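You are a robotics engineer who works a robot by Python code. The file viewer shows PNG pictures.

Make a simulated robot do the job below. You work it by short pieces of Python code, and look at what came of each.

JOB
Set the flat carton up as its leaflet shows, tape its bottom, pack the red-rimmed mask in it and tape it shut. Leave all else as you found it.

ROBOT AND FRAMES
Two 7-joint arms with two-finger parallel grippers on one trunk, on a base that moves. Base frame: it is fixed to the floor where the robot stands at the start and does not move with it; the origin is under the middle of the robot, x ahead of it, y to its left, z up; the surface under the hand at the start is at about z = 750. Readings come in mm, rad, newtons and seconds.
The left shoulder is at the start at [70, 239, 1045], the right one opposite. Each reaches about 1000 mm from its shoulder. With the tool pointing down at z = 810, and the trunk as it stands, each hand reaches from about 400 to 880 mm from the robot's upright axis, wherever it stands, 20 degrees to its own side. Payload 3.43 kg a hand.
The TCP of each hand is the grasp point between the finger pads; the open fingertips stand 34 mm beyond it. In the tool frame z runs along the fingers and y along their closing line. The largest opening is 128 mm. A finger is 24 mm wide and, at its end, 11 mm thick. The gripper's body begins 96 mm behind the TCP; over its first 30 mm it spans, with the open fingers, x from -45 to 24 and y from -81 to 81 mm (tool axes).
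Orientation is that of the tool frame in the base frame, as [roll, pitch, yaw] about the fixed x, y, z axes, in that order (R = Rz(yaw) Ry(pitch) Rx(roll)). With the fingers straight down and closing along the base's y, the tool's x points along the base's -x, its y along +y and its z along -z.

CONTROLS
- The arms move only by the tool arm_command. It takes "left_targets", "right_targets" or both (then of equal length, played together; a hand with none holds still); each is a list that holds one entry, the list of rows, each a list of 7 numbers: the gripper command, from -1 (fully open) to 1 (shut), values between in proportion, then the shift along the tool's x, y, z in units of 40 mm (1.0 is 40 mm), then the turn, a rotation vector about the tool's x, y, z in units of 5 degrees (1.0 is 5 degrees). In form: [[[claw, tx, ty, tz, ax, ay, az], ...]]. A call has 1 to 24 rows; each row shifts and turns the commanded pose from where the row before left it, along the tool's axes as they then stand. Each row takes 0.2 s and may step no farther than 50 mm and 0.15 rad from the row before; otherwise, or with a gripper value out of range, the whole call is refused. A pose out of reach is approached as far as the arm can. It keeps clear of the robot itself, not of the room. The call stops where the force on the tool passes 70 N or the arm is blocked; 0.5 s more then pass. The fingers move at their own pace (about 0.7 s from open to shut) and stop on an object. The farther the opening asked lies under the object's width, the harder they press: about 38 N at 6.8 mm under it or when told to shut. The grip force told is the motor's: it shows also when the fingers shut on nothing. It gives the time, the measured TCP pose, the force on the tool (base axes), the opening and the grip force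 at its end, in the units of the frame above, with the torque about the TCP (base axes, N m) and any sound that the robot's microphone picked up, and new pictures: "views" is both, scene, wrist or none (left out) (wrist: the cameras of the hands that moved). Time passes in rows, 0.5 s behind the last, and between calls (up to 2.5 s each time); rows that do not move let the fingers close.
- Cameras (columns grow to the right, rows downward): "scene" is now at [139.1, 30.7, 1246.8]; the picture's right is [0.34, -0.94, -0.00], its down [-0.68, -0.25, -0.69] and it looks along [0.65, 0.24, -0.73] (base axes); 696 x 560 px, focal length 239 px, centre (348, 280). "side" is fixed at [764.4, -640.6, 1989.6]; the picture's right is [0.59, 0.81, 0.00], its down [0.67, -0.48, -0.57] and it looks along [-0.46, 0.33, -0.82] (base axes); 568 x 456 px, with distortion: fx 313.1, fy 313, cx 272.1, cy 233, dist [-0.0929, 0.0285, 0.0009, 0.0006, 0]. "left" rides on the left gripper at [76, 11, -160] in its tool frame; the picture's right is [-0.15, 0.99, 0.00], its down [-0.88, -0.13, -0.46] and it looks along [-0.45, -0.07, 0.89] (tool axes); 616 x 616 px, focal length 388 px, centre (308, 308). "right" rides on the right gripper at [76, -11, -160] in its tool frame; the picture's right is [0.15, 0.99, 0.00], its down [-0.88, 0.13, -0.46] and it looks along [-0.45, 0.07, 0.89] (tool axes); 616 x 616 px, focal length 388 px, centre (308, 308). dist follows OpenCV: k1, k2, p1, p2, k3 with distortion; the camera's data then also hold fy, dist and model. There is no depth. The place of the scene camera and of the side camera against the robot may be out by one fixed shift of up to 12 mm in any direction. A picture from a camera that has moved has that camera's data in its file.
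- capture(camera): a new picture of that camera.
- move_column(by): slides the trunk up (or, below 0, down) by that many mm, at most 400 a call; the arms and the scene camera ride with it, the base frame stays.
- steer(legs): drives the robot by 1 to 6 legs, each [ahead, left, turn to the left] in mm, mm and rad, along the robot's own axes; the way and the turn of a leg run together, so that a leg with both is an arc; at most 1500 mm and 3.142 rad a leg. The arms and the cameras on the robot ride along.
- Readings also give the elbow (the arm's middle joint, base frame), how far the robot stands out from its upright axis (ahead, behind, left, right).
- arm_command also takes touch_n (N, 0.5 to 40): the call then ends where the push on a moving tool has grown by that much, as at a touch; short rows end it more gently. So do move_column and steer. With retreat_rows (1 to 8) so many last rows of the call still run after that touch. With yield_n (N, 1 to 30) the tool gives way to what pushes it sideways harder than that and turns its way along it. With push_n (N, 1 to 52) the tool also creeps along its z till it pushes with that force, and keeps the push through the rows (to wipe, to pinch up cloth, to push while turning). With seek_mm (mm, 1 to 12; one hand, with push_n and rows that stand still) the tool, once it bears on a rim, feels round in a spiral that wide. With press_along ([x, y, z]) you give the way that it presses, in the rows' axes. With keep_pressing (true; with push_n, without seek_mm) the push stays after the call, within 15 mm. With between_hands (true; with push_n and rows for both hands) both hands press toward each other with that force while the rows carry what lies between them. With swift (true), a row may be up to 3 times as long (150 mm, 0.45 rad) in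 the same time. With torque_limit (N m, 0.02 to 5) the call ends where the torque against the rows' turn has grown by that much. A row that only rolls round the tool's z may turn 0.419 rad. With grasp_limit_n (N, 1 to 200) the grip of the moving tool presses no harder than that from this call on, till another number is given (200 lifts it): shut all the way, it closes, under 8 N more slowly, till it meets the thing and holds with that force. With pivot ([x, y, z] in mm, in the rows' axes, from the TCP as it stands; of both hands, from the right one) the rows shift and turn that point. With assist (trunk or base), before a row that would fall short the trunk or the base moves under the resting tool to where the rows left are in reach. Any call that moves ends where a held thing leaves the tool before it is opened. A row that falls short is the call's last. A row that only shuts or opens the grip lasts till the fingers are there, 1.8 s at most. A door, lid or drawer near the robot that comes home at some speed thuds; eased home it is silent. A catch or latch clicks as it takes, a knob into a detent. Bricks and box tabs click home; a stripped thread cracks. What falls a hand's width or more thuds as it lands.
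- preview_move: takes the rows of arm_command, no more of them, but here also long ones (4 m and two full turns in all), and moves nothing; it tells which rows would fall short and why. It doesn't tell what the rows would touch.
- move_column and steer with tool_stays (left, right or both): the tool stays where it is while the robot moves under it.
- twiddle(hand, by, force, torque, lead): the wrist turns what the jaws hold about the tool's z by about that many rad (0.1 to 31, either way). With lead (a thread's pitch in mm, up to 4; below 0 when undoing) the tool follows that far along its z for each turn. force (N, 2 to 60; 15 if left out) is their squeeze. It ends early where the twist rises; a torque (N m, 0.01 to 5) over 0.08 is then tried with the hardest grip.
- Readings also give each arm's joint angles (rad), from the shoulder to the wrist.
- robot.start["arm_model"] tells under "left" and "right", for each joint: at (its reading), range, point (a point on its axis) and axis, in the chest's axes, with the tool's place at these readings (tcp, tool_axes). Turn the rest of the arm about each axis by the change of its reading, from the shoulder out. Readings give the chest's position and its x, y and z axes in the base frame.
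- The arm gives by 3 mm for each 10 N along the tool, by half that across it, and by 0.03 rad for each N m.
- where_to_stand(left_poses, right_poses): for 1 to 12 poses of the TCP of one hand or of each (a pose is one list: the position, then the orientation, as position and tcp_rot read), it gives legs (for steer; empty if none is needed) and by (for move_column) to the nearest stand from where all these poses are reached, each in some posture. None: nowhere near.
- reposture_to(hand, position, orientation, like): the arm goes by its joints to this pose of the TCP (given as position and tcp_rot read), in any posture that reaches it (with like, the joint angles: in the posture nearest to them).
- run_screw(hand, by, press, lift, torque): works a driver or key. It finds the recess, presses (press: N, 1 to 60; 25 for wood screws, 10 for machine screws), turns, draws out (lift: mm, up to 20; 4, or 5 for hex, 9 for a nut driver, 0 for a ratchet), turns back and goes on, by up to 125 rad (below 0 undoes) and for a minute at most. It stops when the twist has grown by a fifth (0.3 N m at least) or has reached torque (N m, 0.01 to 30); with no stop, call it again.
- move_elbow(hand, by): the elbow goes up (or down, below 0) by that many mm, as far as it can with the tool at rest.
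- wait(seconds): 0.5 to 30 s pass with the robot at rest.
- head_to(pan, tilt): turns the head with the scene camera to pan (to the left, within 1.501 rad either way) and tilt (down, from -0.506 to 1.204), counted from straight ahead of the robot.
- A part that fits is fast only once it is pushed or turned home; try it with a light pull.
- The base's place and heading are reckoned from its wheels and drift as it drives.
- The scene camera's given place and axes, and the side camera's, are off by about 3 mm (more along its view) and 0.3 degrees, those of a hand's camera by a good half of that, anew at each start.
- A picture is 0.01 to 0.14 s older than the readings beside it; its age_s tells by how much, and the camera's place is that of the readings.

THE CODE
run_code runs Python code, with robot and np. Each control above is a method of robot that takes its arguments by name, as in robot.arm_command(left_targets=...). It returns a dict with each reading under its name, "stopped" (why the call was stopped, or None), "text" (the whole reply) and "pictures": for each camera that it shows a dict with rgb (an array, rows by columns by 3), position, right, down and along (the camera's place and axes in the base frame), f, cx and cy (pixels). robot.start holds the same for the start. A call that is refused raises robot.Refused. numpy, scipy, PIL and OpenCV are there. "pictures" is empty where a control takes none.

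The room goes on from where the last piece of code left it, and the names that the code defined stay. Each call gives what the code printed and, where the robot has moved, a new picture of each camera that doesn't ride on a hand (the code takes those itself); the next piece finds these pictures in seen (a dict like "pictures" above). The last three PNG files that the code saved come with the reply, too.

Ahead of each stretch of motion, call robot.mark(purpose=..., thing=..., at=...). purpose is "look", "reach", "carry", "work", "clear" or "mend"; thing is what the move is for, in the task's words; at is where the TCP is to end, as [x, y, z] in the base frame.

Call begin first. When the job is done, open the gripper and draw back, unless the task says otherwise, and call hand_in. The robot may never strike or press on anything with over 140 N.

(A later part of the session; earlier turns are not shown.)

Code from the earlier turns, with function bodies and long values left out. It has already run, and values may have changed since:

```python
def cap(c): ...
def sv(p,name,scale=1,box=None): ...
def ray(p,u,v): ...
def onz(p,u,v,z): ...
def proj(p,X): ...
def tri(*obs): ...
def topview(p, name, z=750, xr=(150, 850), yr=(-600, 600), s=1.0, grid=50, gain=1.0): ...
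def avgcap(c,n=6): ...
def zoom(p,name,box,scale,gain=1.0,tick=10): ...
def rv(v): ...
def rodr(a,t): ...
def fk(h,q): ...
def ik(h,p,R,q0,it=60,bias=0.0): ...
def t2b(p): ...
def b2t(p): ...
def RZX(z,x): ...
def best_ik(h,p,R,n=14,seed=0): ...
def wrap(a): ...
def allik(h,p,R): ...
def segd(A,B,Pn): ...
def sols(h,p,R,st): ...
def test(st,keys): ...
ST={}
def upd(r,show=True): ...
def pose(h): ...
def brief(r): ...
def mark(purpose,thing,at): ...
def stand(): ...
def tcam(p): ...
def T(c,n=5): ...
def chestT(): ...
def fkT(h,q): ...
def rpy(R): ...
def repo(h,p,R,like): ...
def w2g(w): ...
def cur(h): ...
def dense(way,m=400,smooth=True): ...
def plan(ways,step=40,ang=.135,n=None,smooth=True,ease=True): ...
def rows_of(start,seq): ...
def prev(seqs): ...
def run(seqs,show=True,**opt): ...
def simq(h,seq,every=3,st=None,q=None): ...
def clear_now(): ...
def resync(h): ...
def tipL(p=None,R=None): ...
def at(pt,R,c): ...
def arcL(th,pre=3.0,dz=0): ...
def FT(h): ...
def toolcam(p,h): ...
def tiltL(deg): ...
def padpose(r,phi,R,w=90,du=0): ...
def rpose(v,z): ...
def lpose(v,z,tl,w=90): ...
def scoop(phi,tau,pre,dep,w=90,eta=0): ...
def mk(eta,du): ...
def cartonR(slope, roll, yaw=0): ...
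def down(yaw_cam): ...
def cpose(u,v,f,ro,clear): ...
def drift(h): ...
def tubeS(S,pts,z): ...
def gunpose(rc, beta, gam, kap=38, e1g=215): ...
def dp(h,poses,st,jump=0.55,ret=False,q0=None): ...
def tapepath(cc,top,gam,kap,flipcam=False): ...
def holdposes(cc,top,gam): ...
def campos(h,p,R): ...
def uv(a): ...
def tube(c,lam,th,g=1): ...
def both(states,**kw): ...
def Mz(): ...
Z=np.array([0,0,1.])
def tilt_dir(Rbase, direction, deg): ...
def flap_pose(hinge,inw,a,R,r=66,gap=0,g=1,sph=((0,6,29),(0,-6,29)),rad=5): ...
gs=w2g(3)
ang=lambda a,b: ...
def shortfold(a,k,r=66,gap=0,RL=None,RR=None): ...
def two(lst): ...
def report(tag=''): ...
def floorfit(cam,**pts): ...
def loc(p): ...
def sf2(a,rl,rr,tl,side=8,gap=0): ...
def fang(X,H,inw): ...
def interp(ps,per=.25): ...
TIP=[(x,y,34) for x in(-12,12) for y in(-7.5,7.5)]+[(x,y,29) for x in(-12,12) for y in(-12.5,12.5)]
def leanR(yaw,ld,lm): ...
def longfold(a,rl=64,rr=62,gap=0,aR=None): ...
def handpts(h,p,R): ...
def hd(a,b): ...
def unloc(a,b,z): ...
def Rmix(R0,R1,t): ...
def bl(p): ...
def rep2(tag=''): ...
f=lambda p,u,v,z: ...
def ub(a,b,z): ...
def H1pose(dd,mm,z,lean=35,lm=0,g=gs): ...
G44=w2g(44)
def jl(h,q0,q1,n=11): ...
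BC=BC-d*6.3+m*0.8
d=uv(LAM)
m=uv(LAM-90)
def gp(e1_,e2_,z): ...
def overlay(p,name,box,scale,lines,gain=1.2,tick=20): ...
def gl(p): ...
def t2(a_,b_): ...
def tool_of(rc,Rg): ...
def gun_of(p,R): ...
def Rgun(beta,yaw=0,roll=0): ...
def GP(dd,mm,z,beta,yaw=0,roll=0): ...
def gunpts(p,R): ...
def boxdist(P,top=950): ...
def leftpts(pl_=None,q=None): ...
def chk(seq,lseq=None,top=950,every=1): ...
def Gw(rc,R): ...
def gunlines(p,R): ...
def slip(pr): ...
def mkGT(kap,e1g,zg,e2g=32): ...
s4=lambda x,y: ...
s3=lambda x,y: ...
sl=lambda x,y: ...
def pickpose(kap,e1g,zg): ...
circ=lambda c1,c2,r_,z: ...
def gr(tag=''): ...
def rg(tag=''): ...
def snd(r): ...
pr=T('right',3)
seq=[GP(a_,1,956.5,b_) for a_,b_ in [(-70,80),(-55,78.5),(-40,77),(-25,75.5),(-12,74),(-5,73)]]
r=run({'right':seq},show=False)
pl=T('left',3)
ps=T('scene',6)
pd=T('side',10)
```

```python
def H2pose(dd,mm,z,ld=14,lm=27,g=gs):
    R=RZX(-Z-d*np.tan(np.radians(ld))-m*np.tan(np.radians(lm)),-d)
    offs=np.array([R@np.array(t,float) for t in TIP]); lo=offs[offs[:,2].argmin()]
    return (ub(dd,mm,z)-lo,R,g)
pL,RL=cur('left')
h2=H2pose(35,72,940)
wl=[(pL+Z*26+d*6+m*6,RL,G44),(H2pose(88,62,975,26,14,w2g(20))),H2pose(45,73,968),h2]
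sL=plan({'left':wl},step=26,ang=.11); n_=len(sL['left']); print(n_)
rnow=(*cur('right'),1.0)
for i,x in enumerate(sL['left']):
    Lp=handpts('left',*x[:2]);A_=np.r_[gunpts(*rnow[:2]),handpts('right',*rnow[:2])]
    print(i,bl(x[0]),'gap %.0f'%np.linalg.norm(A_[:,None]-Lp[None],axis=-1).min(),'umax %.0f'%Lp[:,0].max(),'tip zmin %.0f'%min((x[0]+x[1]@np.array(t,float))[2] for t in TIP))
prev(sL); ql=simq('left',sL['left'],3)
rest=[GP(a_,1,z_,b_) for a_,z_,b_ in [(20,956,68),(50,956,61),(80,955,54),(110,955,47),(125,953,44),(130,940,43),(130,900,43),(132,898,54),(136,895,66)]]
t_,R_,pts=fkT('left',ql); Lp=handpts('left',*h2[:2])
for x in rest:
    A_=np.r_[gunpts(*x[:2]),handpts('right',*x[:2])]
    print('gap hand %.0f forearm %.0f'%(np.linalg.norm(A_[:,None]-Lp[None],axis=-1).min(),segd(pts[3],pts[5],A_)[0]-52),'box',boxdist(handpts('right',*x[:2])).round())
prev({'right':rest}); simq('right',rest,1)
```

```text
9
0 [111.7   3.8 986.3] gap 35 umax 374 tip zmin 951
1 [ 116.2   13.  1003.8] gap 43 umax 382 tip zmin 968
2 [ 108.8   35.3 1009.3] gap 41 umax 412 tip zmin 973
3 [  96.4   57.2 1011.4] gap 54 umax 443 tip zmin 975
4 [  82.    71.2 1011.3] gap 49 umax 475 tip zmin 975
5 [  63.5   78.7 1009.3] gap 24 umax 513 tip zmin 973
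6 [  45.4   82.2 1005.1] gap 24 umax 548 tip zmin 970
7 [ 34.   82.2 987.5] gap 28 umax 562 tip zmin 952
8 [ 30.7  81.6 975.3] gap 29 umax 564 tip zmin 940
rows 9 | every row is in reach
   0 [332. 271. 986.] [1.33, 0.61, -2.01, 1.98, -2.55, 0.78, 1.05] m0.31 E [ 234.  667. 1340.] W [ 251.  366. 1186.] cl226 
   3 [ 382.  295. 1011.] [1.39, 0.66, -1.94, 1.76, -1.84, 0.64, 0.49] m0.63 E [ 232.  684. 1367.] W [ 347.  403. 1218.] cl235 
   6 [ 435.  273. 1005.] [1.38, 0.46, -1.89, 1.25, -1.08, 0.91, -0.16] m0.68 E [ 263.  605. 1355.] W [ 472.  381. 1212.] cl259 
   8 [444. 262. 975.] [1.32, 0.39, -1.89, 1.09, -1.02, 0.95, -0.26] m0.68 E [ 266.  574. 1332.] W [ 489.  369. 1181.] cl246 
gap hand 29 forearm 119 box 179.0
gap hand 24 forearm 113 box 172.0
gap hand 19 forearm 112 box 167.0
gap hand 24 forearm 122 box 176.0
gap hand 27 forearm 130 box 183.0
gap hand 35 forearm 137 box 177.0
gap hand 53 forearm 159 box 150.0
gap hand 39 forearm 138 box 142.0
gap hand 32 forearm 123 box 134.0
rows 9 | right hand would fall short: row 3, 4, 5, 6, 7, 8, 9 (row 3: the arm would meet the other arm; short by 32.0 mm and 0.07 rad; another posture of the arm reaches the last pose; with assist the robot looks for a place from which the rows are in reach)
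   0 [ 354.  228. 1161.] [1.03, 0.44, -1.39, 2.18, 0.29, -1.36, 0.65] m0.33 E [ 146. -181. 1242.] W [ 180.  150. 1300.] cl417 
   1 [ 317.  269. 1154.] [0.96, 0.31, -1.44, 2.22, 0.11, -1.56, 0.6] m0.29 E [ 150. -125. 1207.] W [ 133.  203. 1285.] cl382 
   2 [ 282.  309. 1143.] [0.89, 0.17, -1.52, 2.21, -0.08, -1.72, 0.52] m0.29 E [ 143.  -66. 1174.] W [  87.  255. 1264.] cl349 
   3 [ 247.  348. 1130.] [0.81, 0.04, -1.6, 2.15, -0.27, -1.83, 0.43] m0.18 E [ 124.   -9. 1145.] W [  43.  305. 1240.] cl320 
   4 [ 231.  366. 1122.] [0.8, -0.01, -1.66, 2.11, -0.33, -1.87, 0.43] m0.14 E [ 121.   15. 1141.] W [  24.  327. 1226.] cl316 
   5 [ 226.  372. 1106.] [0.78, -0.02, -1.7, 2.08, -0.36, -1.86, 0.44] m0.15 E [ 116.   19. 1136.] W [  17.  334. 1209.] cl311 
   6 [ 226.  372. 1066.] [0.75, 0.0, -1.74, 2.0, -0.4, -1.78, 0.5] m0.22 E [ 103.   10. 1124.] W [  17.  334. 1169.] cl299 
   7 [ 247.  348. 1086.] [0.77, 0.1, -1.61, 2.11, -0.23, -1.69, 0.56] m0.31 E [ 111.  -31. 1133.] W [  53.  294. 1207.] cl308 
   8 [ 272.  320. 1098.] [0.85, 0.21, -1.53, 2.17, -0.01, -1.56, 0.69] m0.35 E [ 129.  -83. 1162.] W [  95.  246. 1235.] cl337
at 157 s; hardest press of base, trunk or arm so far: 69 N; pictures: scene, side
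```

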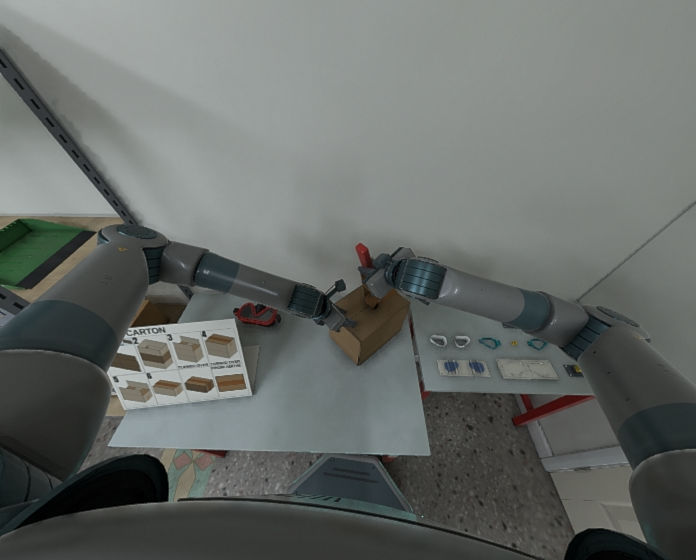

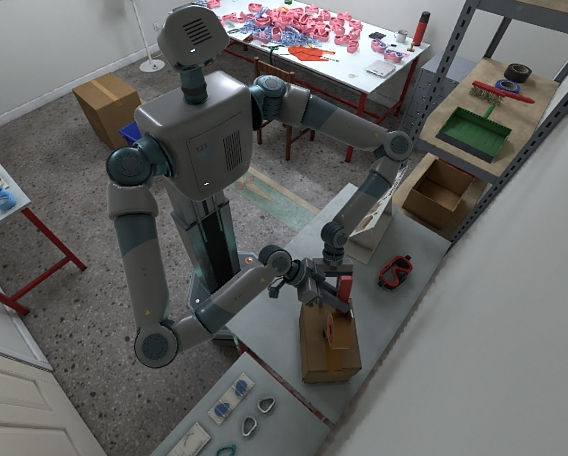

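```python
h2=H2pose(45,73,940,16,33)
wl=[(pL+Z*26+d*6+m*6,RL,G44),(H2pose(90,62,975,26,17,w2g(20))),H2pose(55,74,968,18,31),h2]
sL=plan({'left':wl},step=26,ang=.11); sL['left'][-1]=H2pose(45,73,946,16,33); sL['left'].append(h2)
for i,x in enumerate(sL['left']):
    Lp=handpts('left',*x[:2]);A_=np.r_[gunpts(*rnow[:2]),handpts('right',*rnow[:2])]
    print(i,bl(x[0]),'gap %.0f'%np.linalg.norm(A_[:,None]-Lp[None],axis=-1).min(),'umax %.0f'%Lp[:,0].max(),'mmin %.0f'%((Lp[:-16]-BC)@m).min())
sL['right']=[GP(-5,1,955,73)]*len(sL['left'])
prev(sL)
mark('work','hold the carton while taping',h2[0])
r=run(sL,show=False); rg('H2'); snd(r); print(ST['left_joint angles'],b2t(ST['left_elbow'])); clear_now()
prev({'right':rest})
pl=T('left',3); zoom(pl,'l.png',(0,0,616,460),1.7,1.4,50)
ps=T('scene',6); zoom(ps,'s1.png',(310,240,430,370),7,1.5,10)
```

```text
0 [111.7   3.9 986.5] gap 35 umax 374 mmin -76
1 [ 116.6   12.4 1003.5] gap 43 umax 381 mmin -64
2 [ 111.7   33.  1008.8] gap 44 umax 409 mmin -37
3 [ 100.5   55.6 1011.2] gap 59 umax 441 mmin -7
4 [  88.    70.5 1011.3] gap 56 umax 474 mmin 17
5 [  72.3   79.6 1009.2] gap 38 umax 511 mmin 37
6 [  56.5   85.2 1004.5] gap 37 umax 547 mmin 54
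7 [ 45.   86.6 986.4] gap 40 umax 567 mmin 62
8 [ 41.3  86.2 980.2] gap 38 umax 572 mmin 63
9 [ 41.3  86.2 974.2] gap 38 umax 572 mmin 63
rows 10 | every row is in reach
H2 roller [ -6.8   2.4 959.1] beta 72.0 F(d,m,z) [-0.7  0.1 10.8] T(d,m,z) [-0.04, -0.45, -0.02] w 21.8 | left F [ 4.1  0.5 12.3] [ 42.6  86.7 982.8] t 160.4
[1.288, 0.41, -1.82, 1.049, -0.925, 1.026, -0.342] [ 258.9  588.9 1322.6]
leaflet clearance left 259.0 232.0
rows 9 | every row is in reach
at 160 s; hardest press of base, trunk or arm so far: 69 N; pictures: scene, side, l.png, s1.png
```

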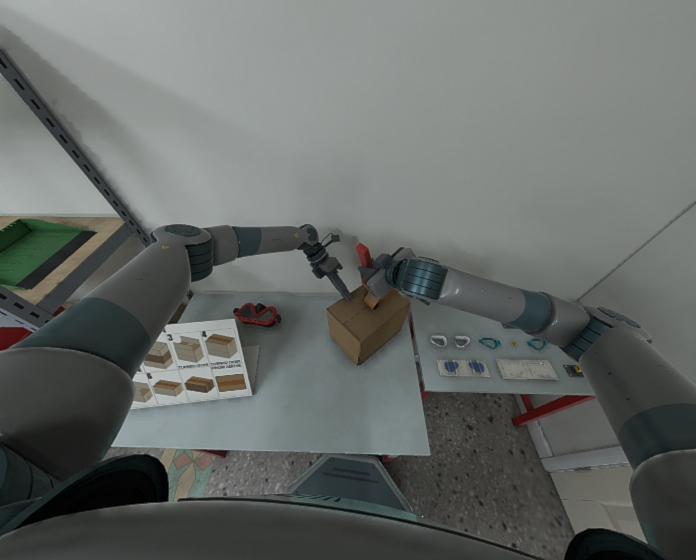

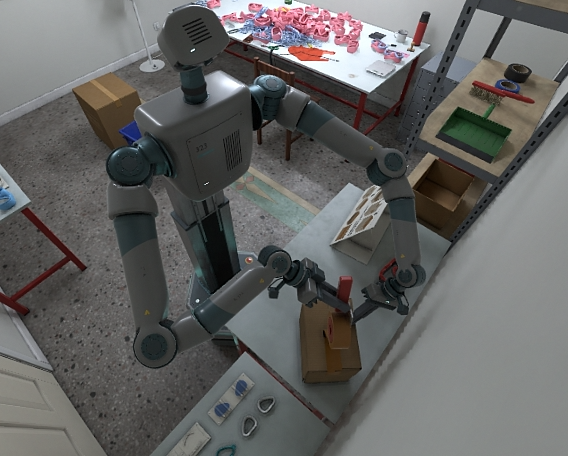

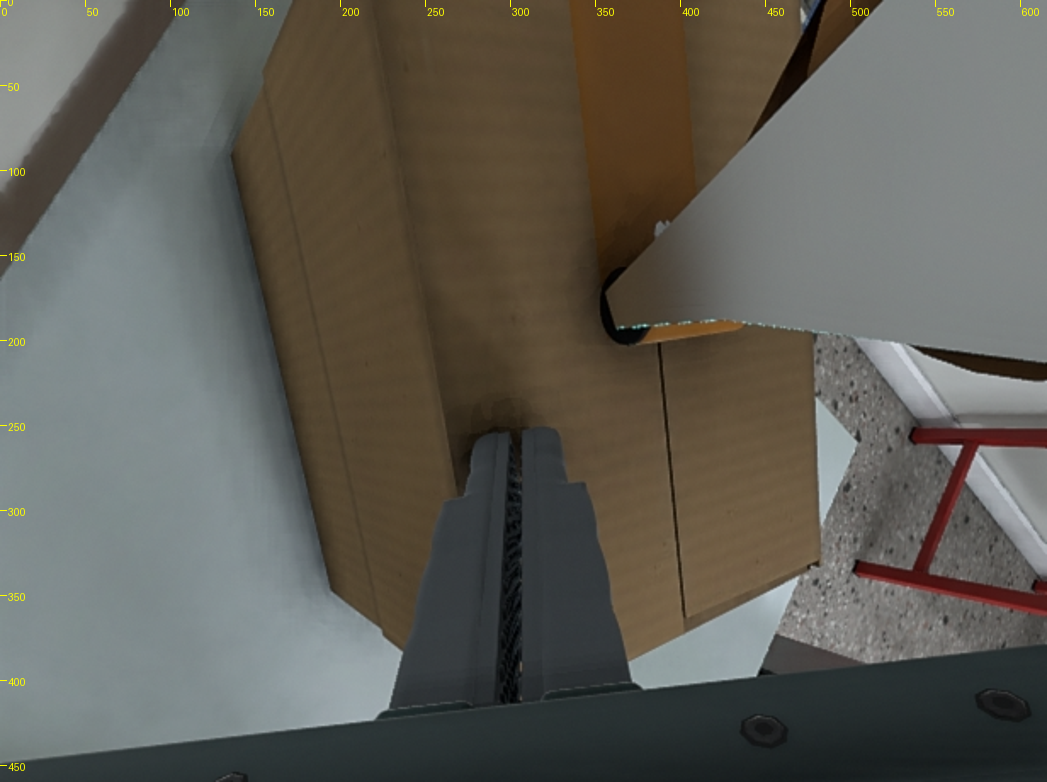

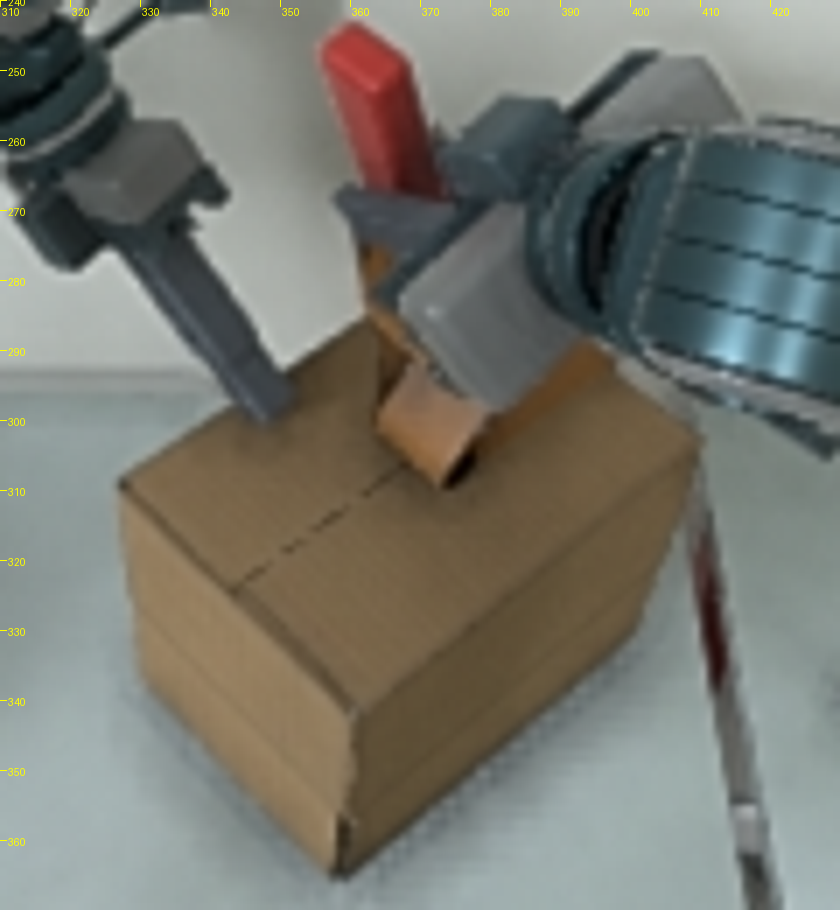

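```python
seq=[GP(a_,0.5,z_,b_) for a_,z_,b_ in [(5,955.5,71),(22,955.5,67),(40,955,63),(58,954.5,58.5),(76,954,54),(94,953.5,50),(108,953,47),(116,953,45.5)]]
r=run({'right':seq},show=False); rg('top'); snd(r); print(ST['right_joint angles'])
pl=T('left',3); zoom(pl,'l.png',(200,0,616,460),2,1.4,50)
ps=T('scene',6); zoom(ps,'s1.png',(280,240,430,380),6,1.5,10)
pr=T('right',3); slip(pr)
```

```text
top roller [109.6   0.3 957.6] beta 43.2 F(d,m,z) [-0.6 -0.5  9. ] T(d,m,z) [-0.11, -1.27, -0.02] w 21.8 | left F [ 4.1  0.9 13.6] [ 42.7  87.  982.9] t 162.6
   >> None heard: rip, rip
[0.923, -0.003, -1.751, 2.135, -0.234, -1.916, 0.559]
at 163 s; hardest press of base, trunk or arm so far: 69 N; pictures: scene, side, l.png, s1.png, slip.png
```

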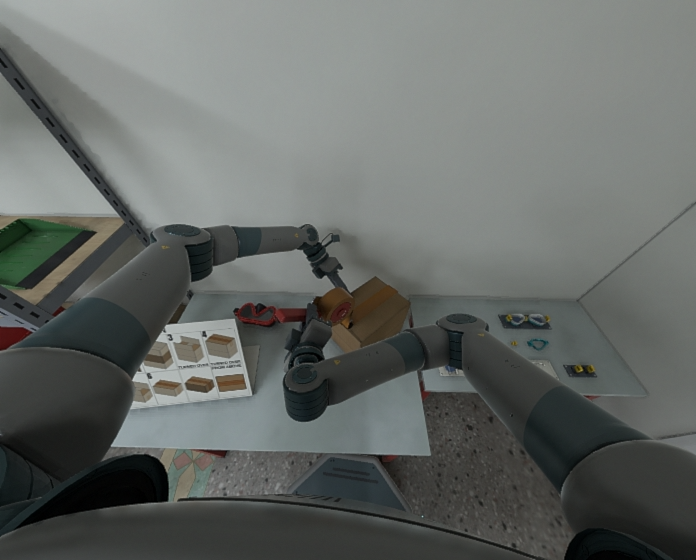

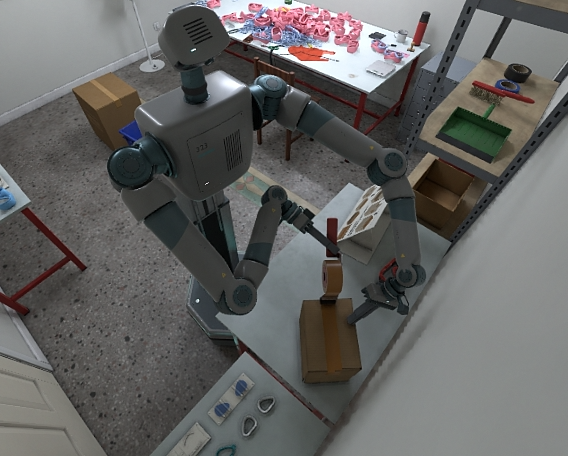

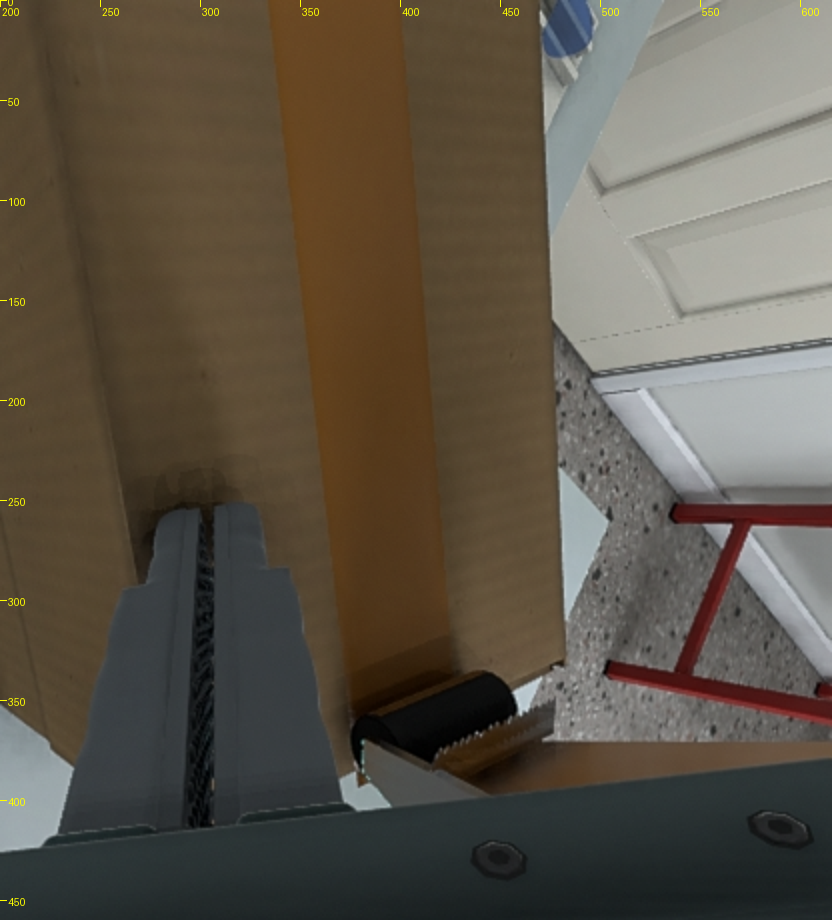

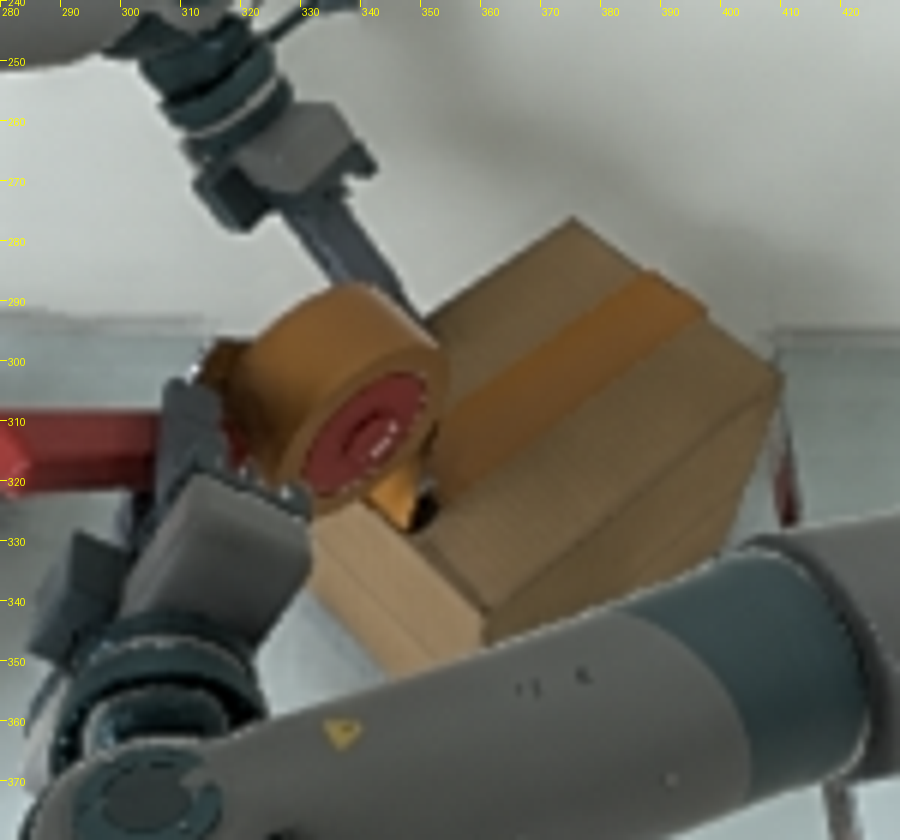

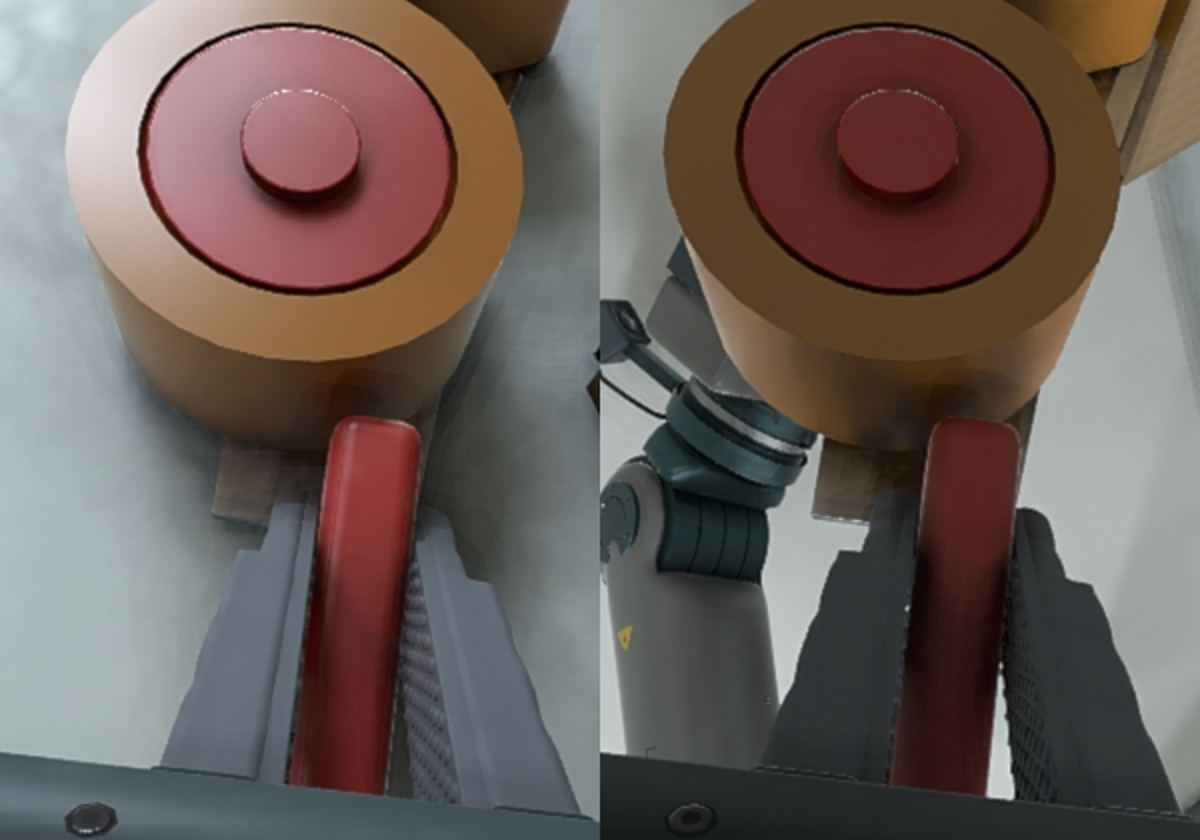

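```python
pl=T('left',6)
overlay(pl,'l.png',(360,310,490,410),8,gunlines(*pose('right')),1.6,10)
zoom(pl,'l2.png',(360,310,490,410),8,1.9,10)
dn=[GP(a_,0.5,z_,b_) for a_,z_,b_ in [(123,952,44.5),(127,948,43.5),(128,942,42.5),(127,934,41.5),(126,924,41),(126,913,41),(126,903,41),(126,897,41)]]
prev({'right':dn}); simq('right',dn,2)
```

```text
rows 8 | every row is in reach
   0 [ 233.  363. 1122.] [0.93, -0.02, -1.77, 2.12, -0.21, -1.91, 0.6] m0.10 E [ 156.   15. 1182.] W [  26.  323. 1227.] cl357 
   2 [ 226.  372. 1107.] [0.91, -0.05, -1.81, 2.08, -0.25, -1.91, 0.6] m0.09 E [ 151.   26. 1175.] W [  16.  334. 1209.] cl350 
   4 [ 225.  373. 1086.] [0.89, -0.05, -1.85, 2.03, -0.29, -1.89, 0.61] m0.12 E [ 143.   26. 1166.] W [  13.  338. 1184.] cl341 
   6 [ 225.  373. 1065.] [0.87, -0.04, -1.87, 1.99, -0.31, -1.85, 0.64] m0.15 E [ 137.   23. 1158.] W [  13.  338. 1163.] cl333 
   7 [ 225.  373. 1059.] [0.86, -0.04, -1.88, 1.98, -0.32, -1.84, 0.64] m0.16 E [ 135.   22. 1156.] W [  13.  338. 1157.] cl331
at 163 s; hardest press of base, trunk or arm so far: 69 N; pictures: scene, side, l.png, l2.png
```

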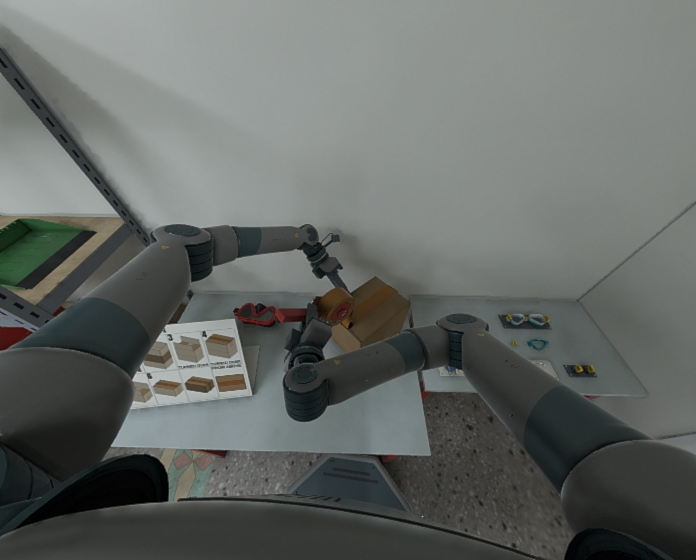

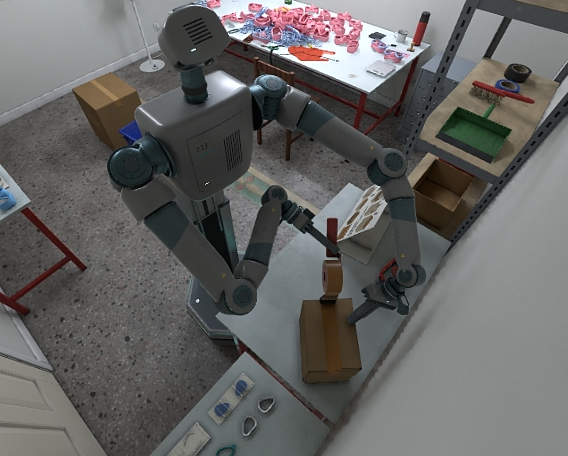

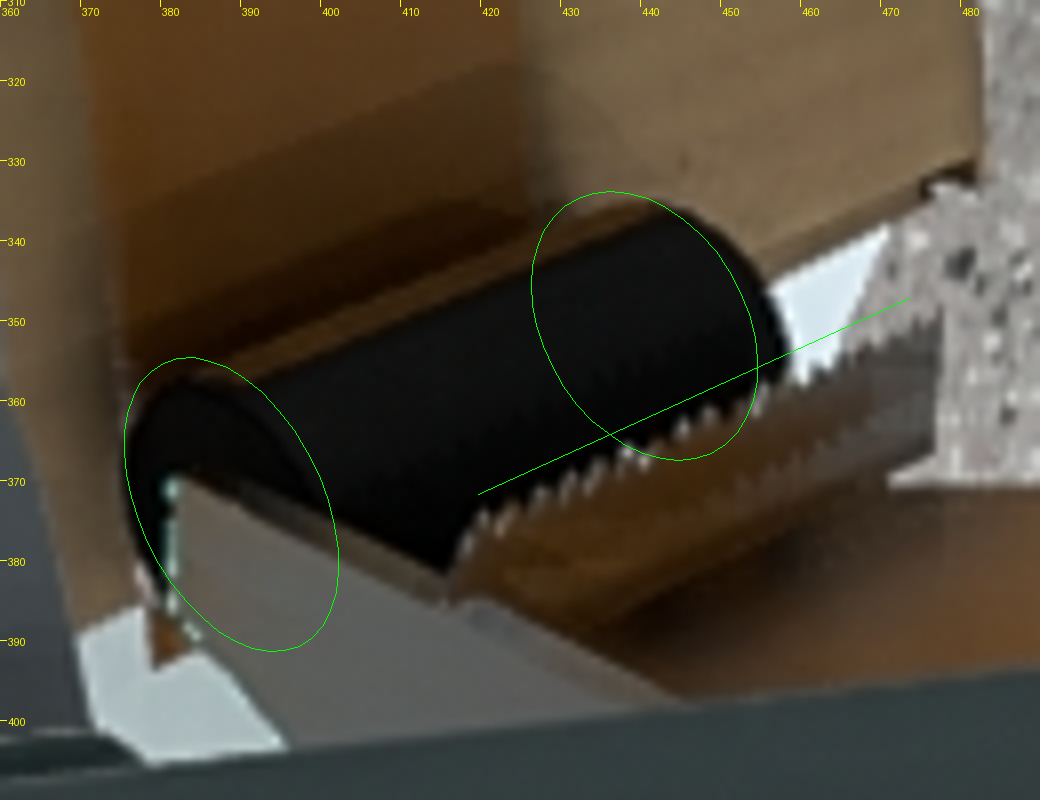

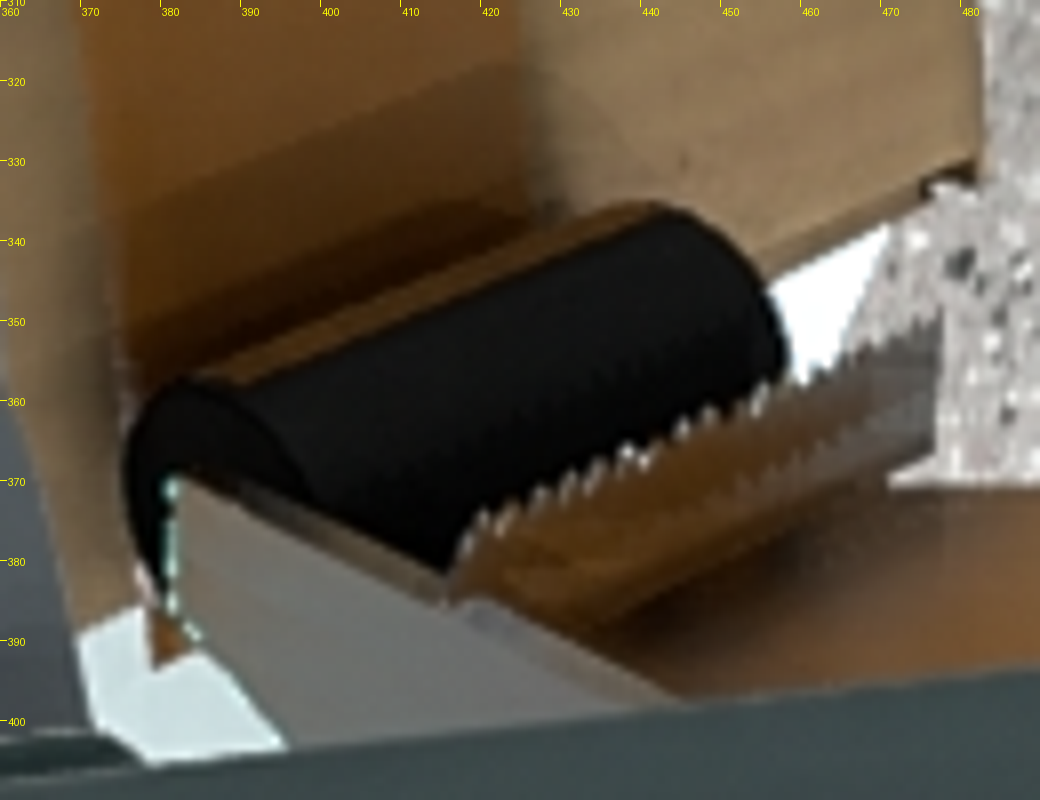

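```python
r=run({'right':dn[:4]},show=False); rg('edge'); snd(r)
ps=T('scene',4); zoom(ps,'s1.png',(290,270,400,380),8,1.5,10)
pr=T('right',3); zoom(pr,'r.png',(300,0,616,250),3,1.6,20)
```

```text
edge roller [118.1   6.1 947.9] beta 37.1 F(d,m,z) [ 1.1 -0.2 18.4] T(d,m,z) [-0.52, -2.42, 0.17] w 24.3 | left F [ 3.6  0.  12.5] [ 42.8  87.2 982.9] t 163.8
at 164 s; hardest press of base, trunk or arm so far: 69 N; pictures: scene, side, s1.png, r.png
```

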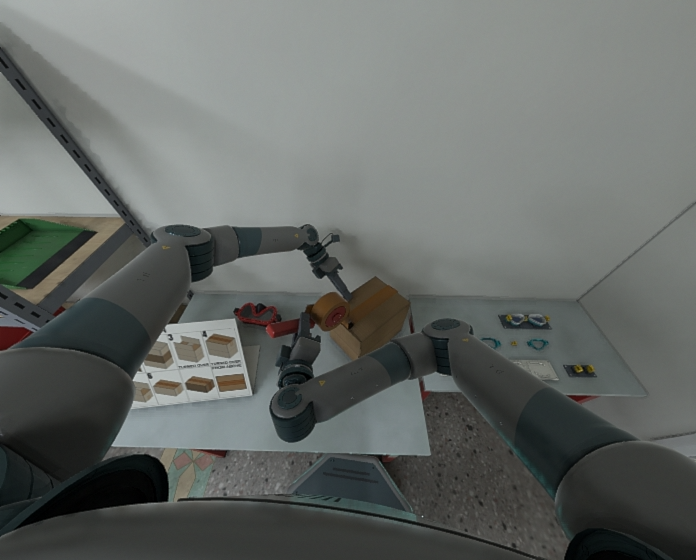

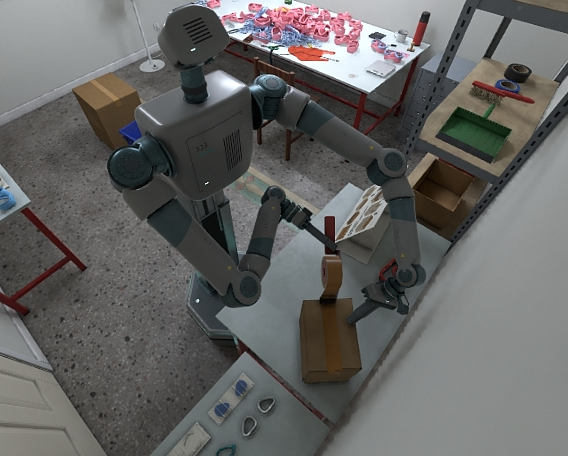

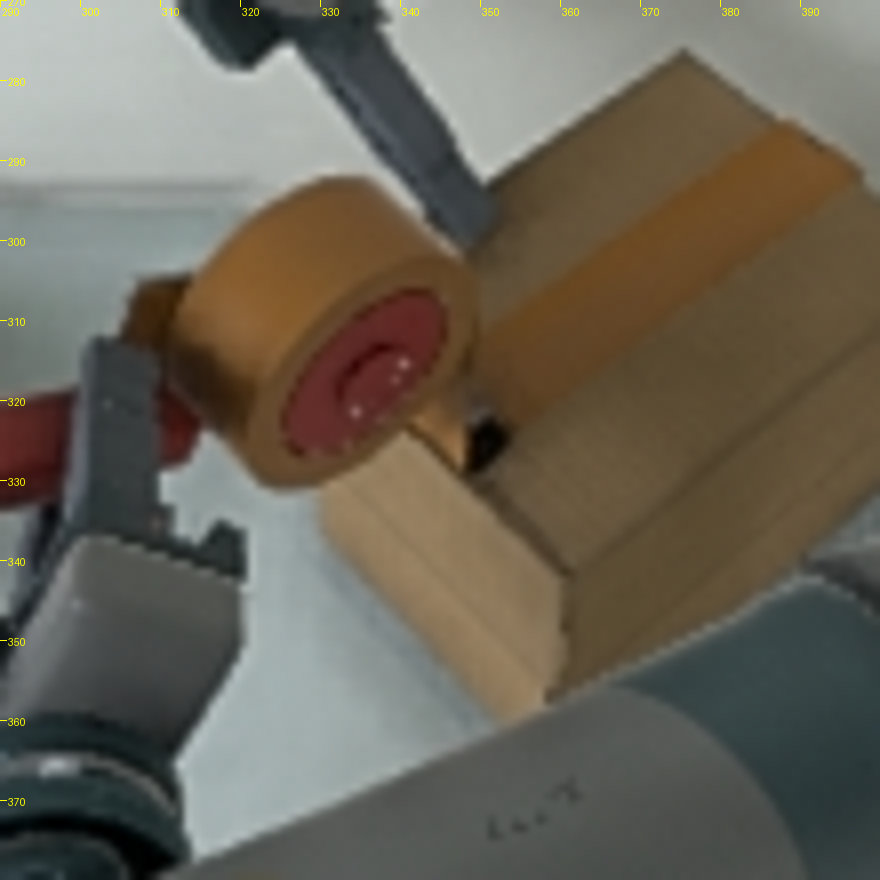

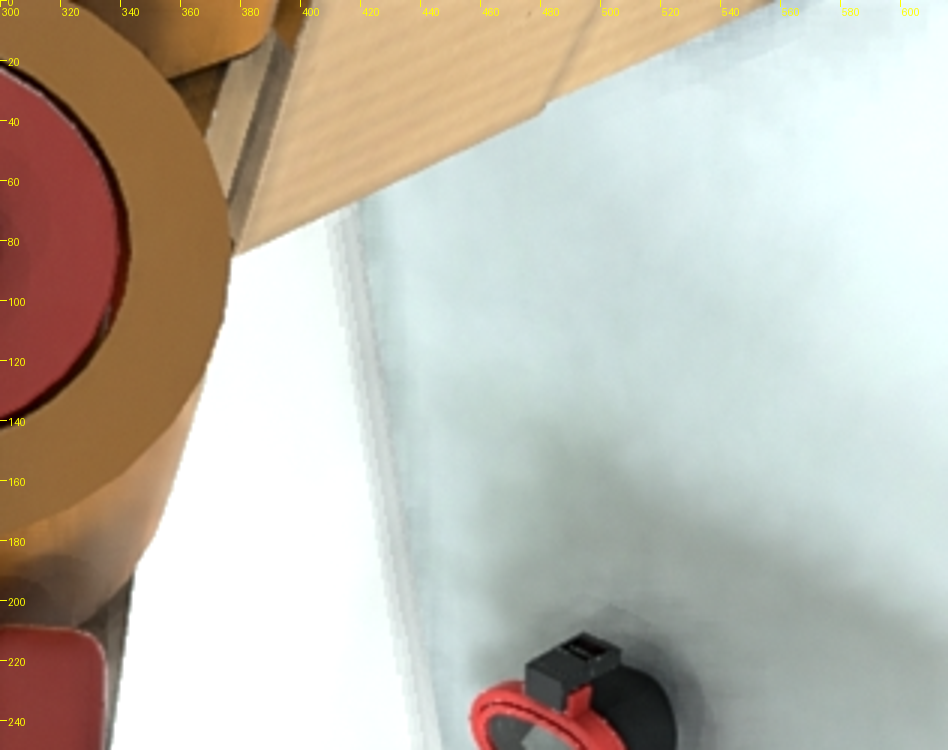

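```python
mark('mend','tape on the carton bottom',GP(126,0,956,43.5)[0])
r=run({'right':[GP(126,0.5,944,42),GP(125,0.5,952,43),GP(125,0.5,956,43.5)]},show=False); rg('eased'); snd(r)
pr=T('right',3); slip(pr)
pl=T('left',4); overlay(pl,'l.png',(360,310,500,420),7,gunlines(*pose('right')),1.6,10)
```

```text
eased roller [125.6   0.6 953.7] beta 42.5 F(d,m,z) [2.1 0.1 1. ] T(d,m,z) [0.0, -0.01, 0.03] w 21.8 | left F [ 3.7 -1.7 13.5] [ 42.5  87.1 982.8] t 164.8
at 165 s; hardest press of base, trunk or arm so far: 69 N; pictures: scene, side, slip.png, l.png
```

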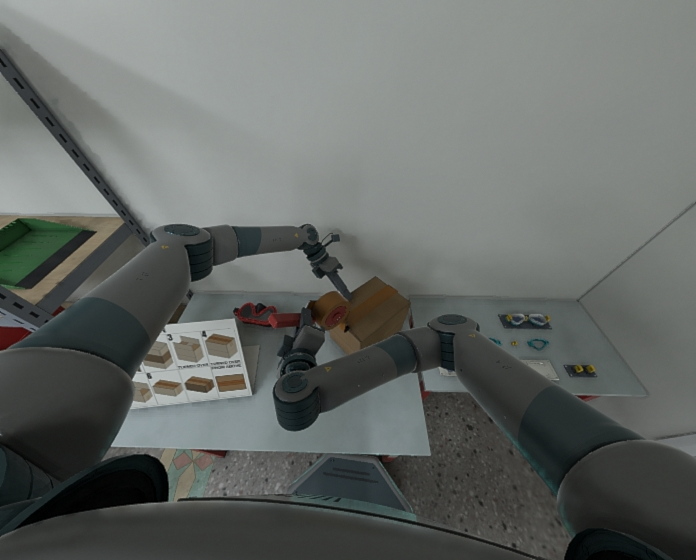

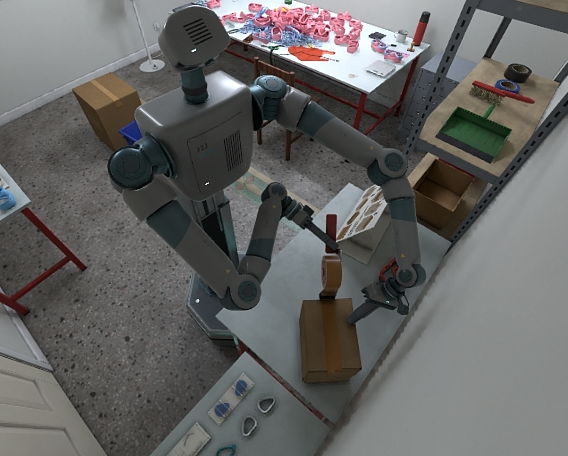

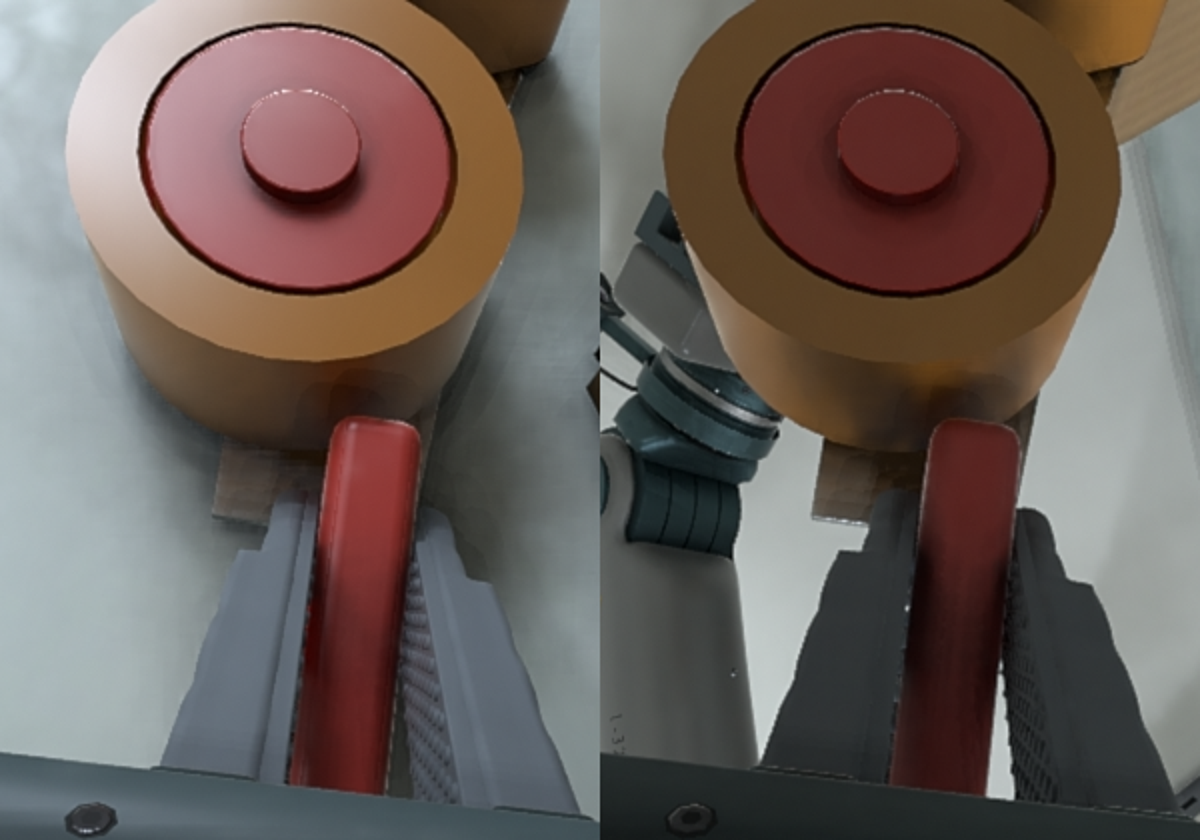

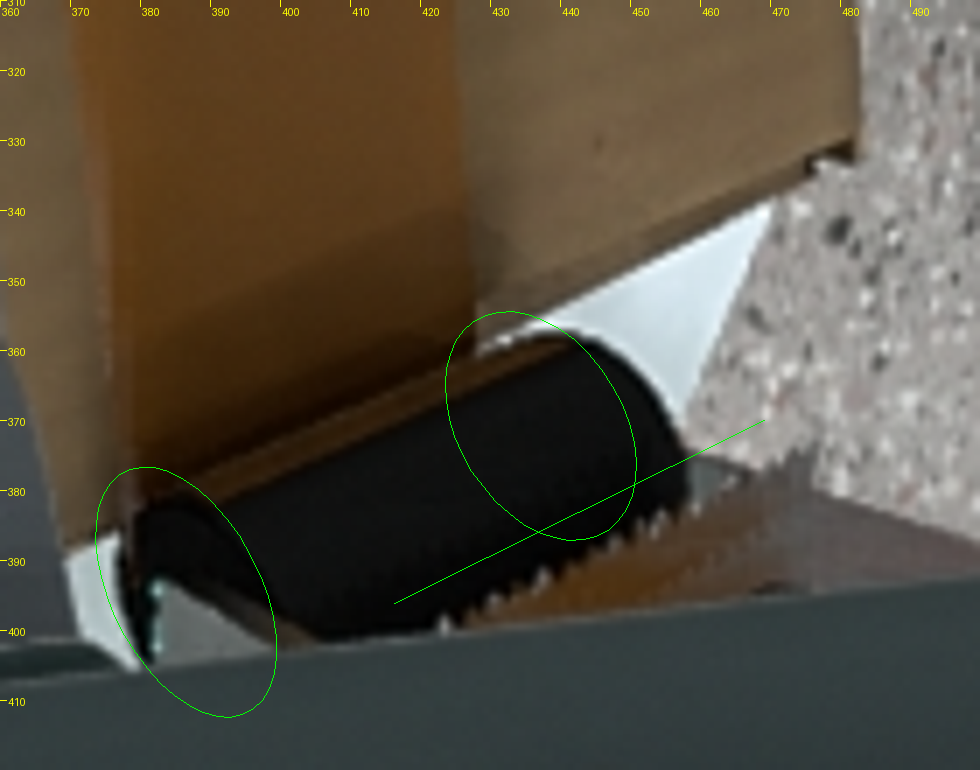

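```python
mark('work','tape on the carton bottom',GP(126,0,897,41)[0])
dn=[GP(a_,1.5,z_,b_,1.5) for a_,z_,b_ in [(128,954.5,43),(130,951,42.5),(130,946,42),(128,940,41.5),(126,933,41)]]
r=run({'right':dn},show=False); rg('edge'); snd(r)
ps=T('scene',4); zoom(ps,'s1.png',(290,270,400,380),8,1.5,10)
pr=T('right',3); zoom(pr,'r.png',(300,0,616,250),3,1.3,20)
```

```text
edge roller [131.6   2.5 928.1] beta 41.9 F(d,m,z) [ 4.2 -0.2  0.8] T(d,m,z) [-0.07, 0.58, 0.11] w 21.7 | left F [ 0.9  0.4 12.5] [ 42.   87.2 982.5] t 166.4
   >> None heard: rip
at 166 s; hardest press of base, trunk or arm so far: 69 N; pictures: scene, side, s1.png, r.png
```

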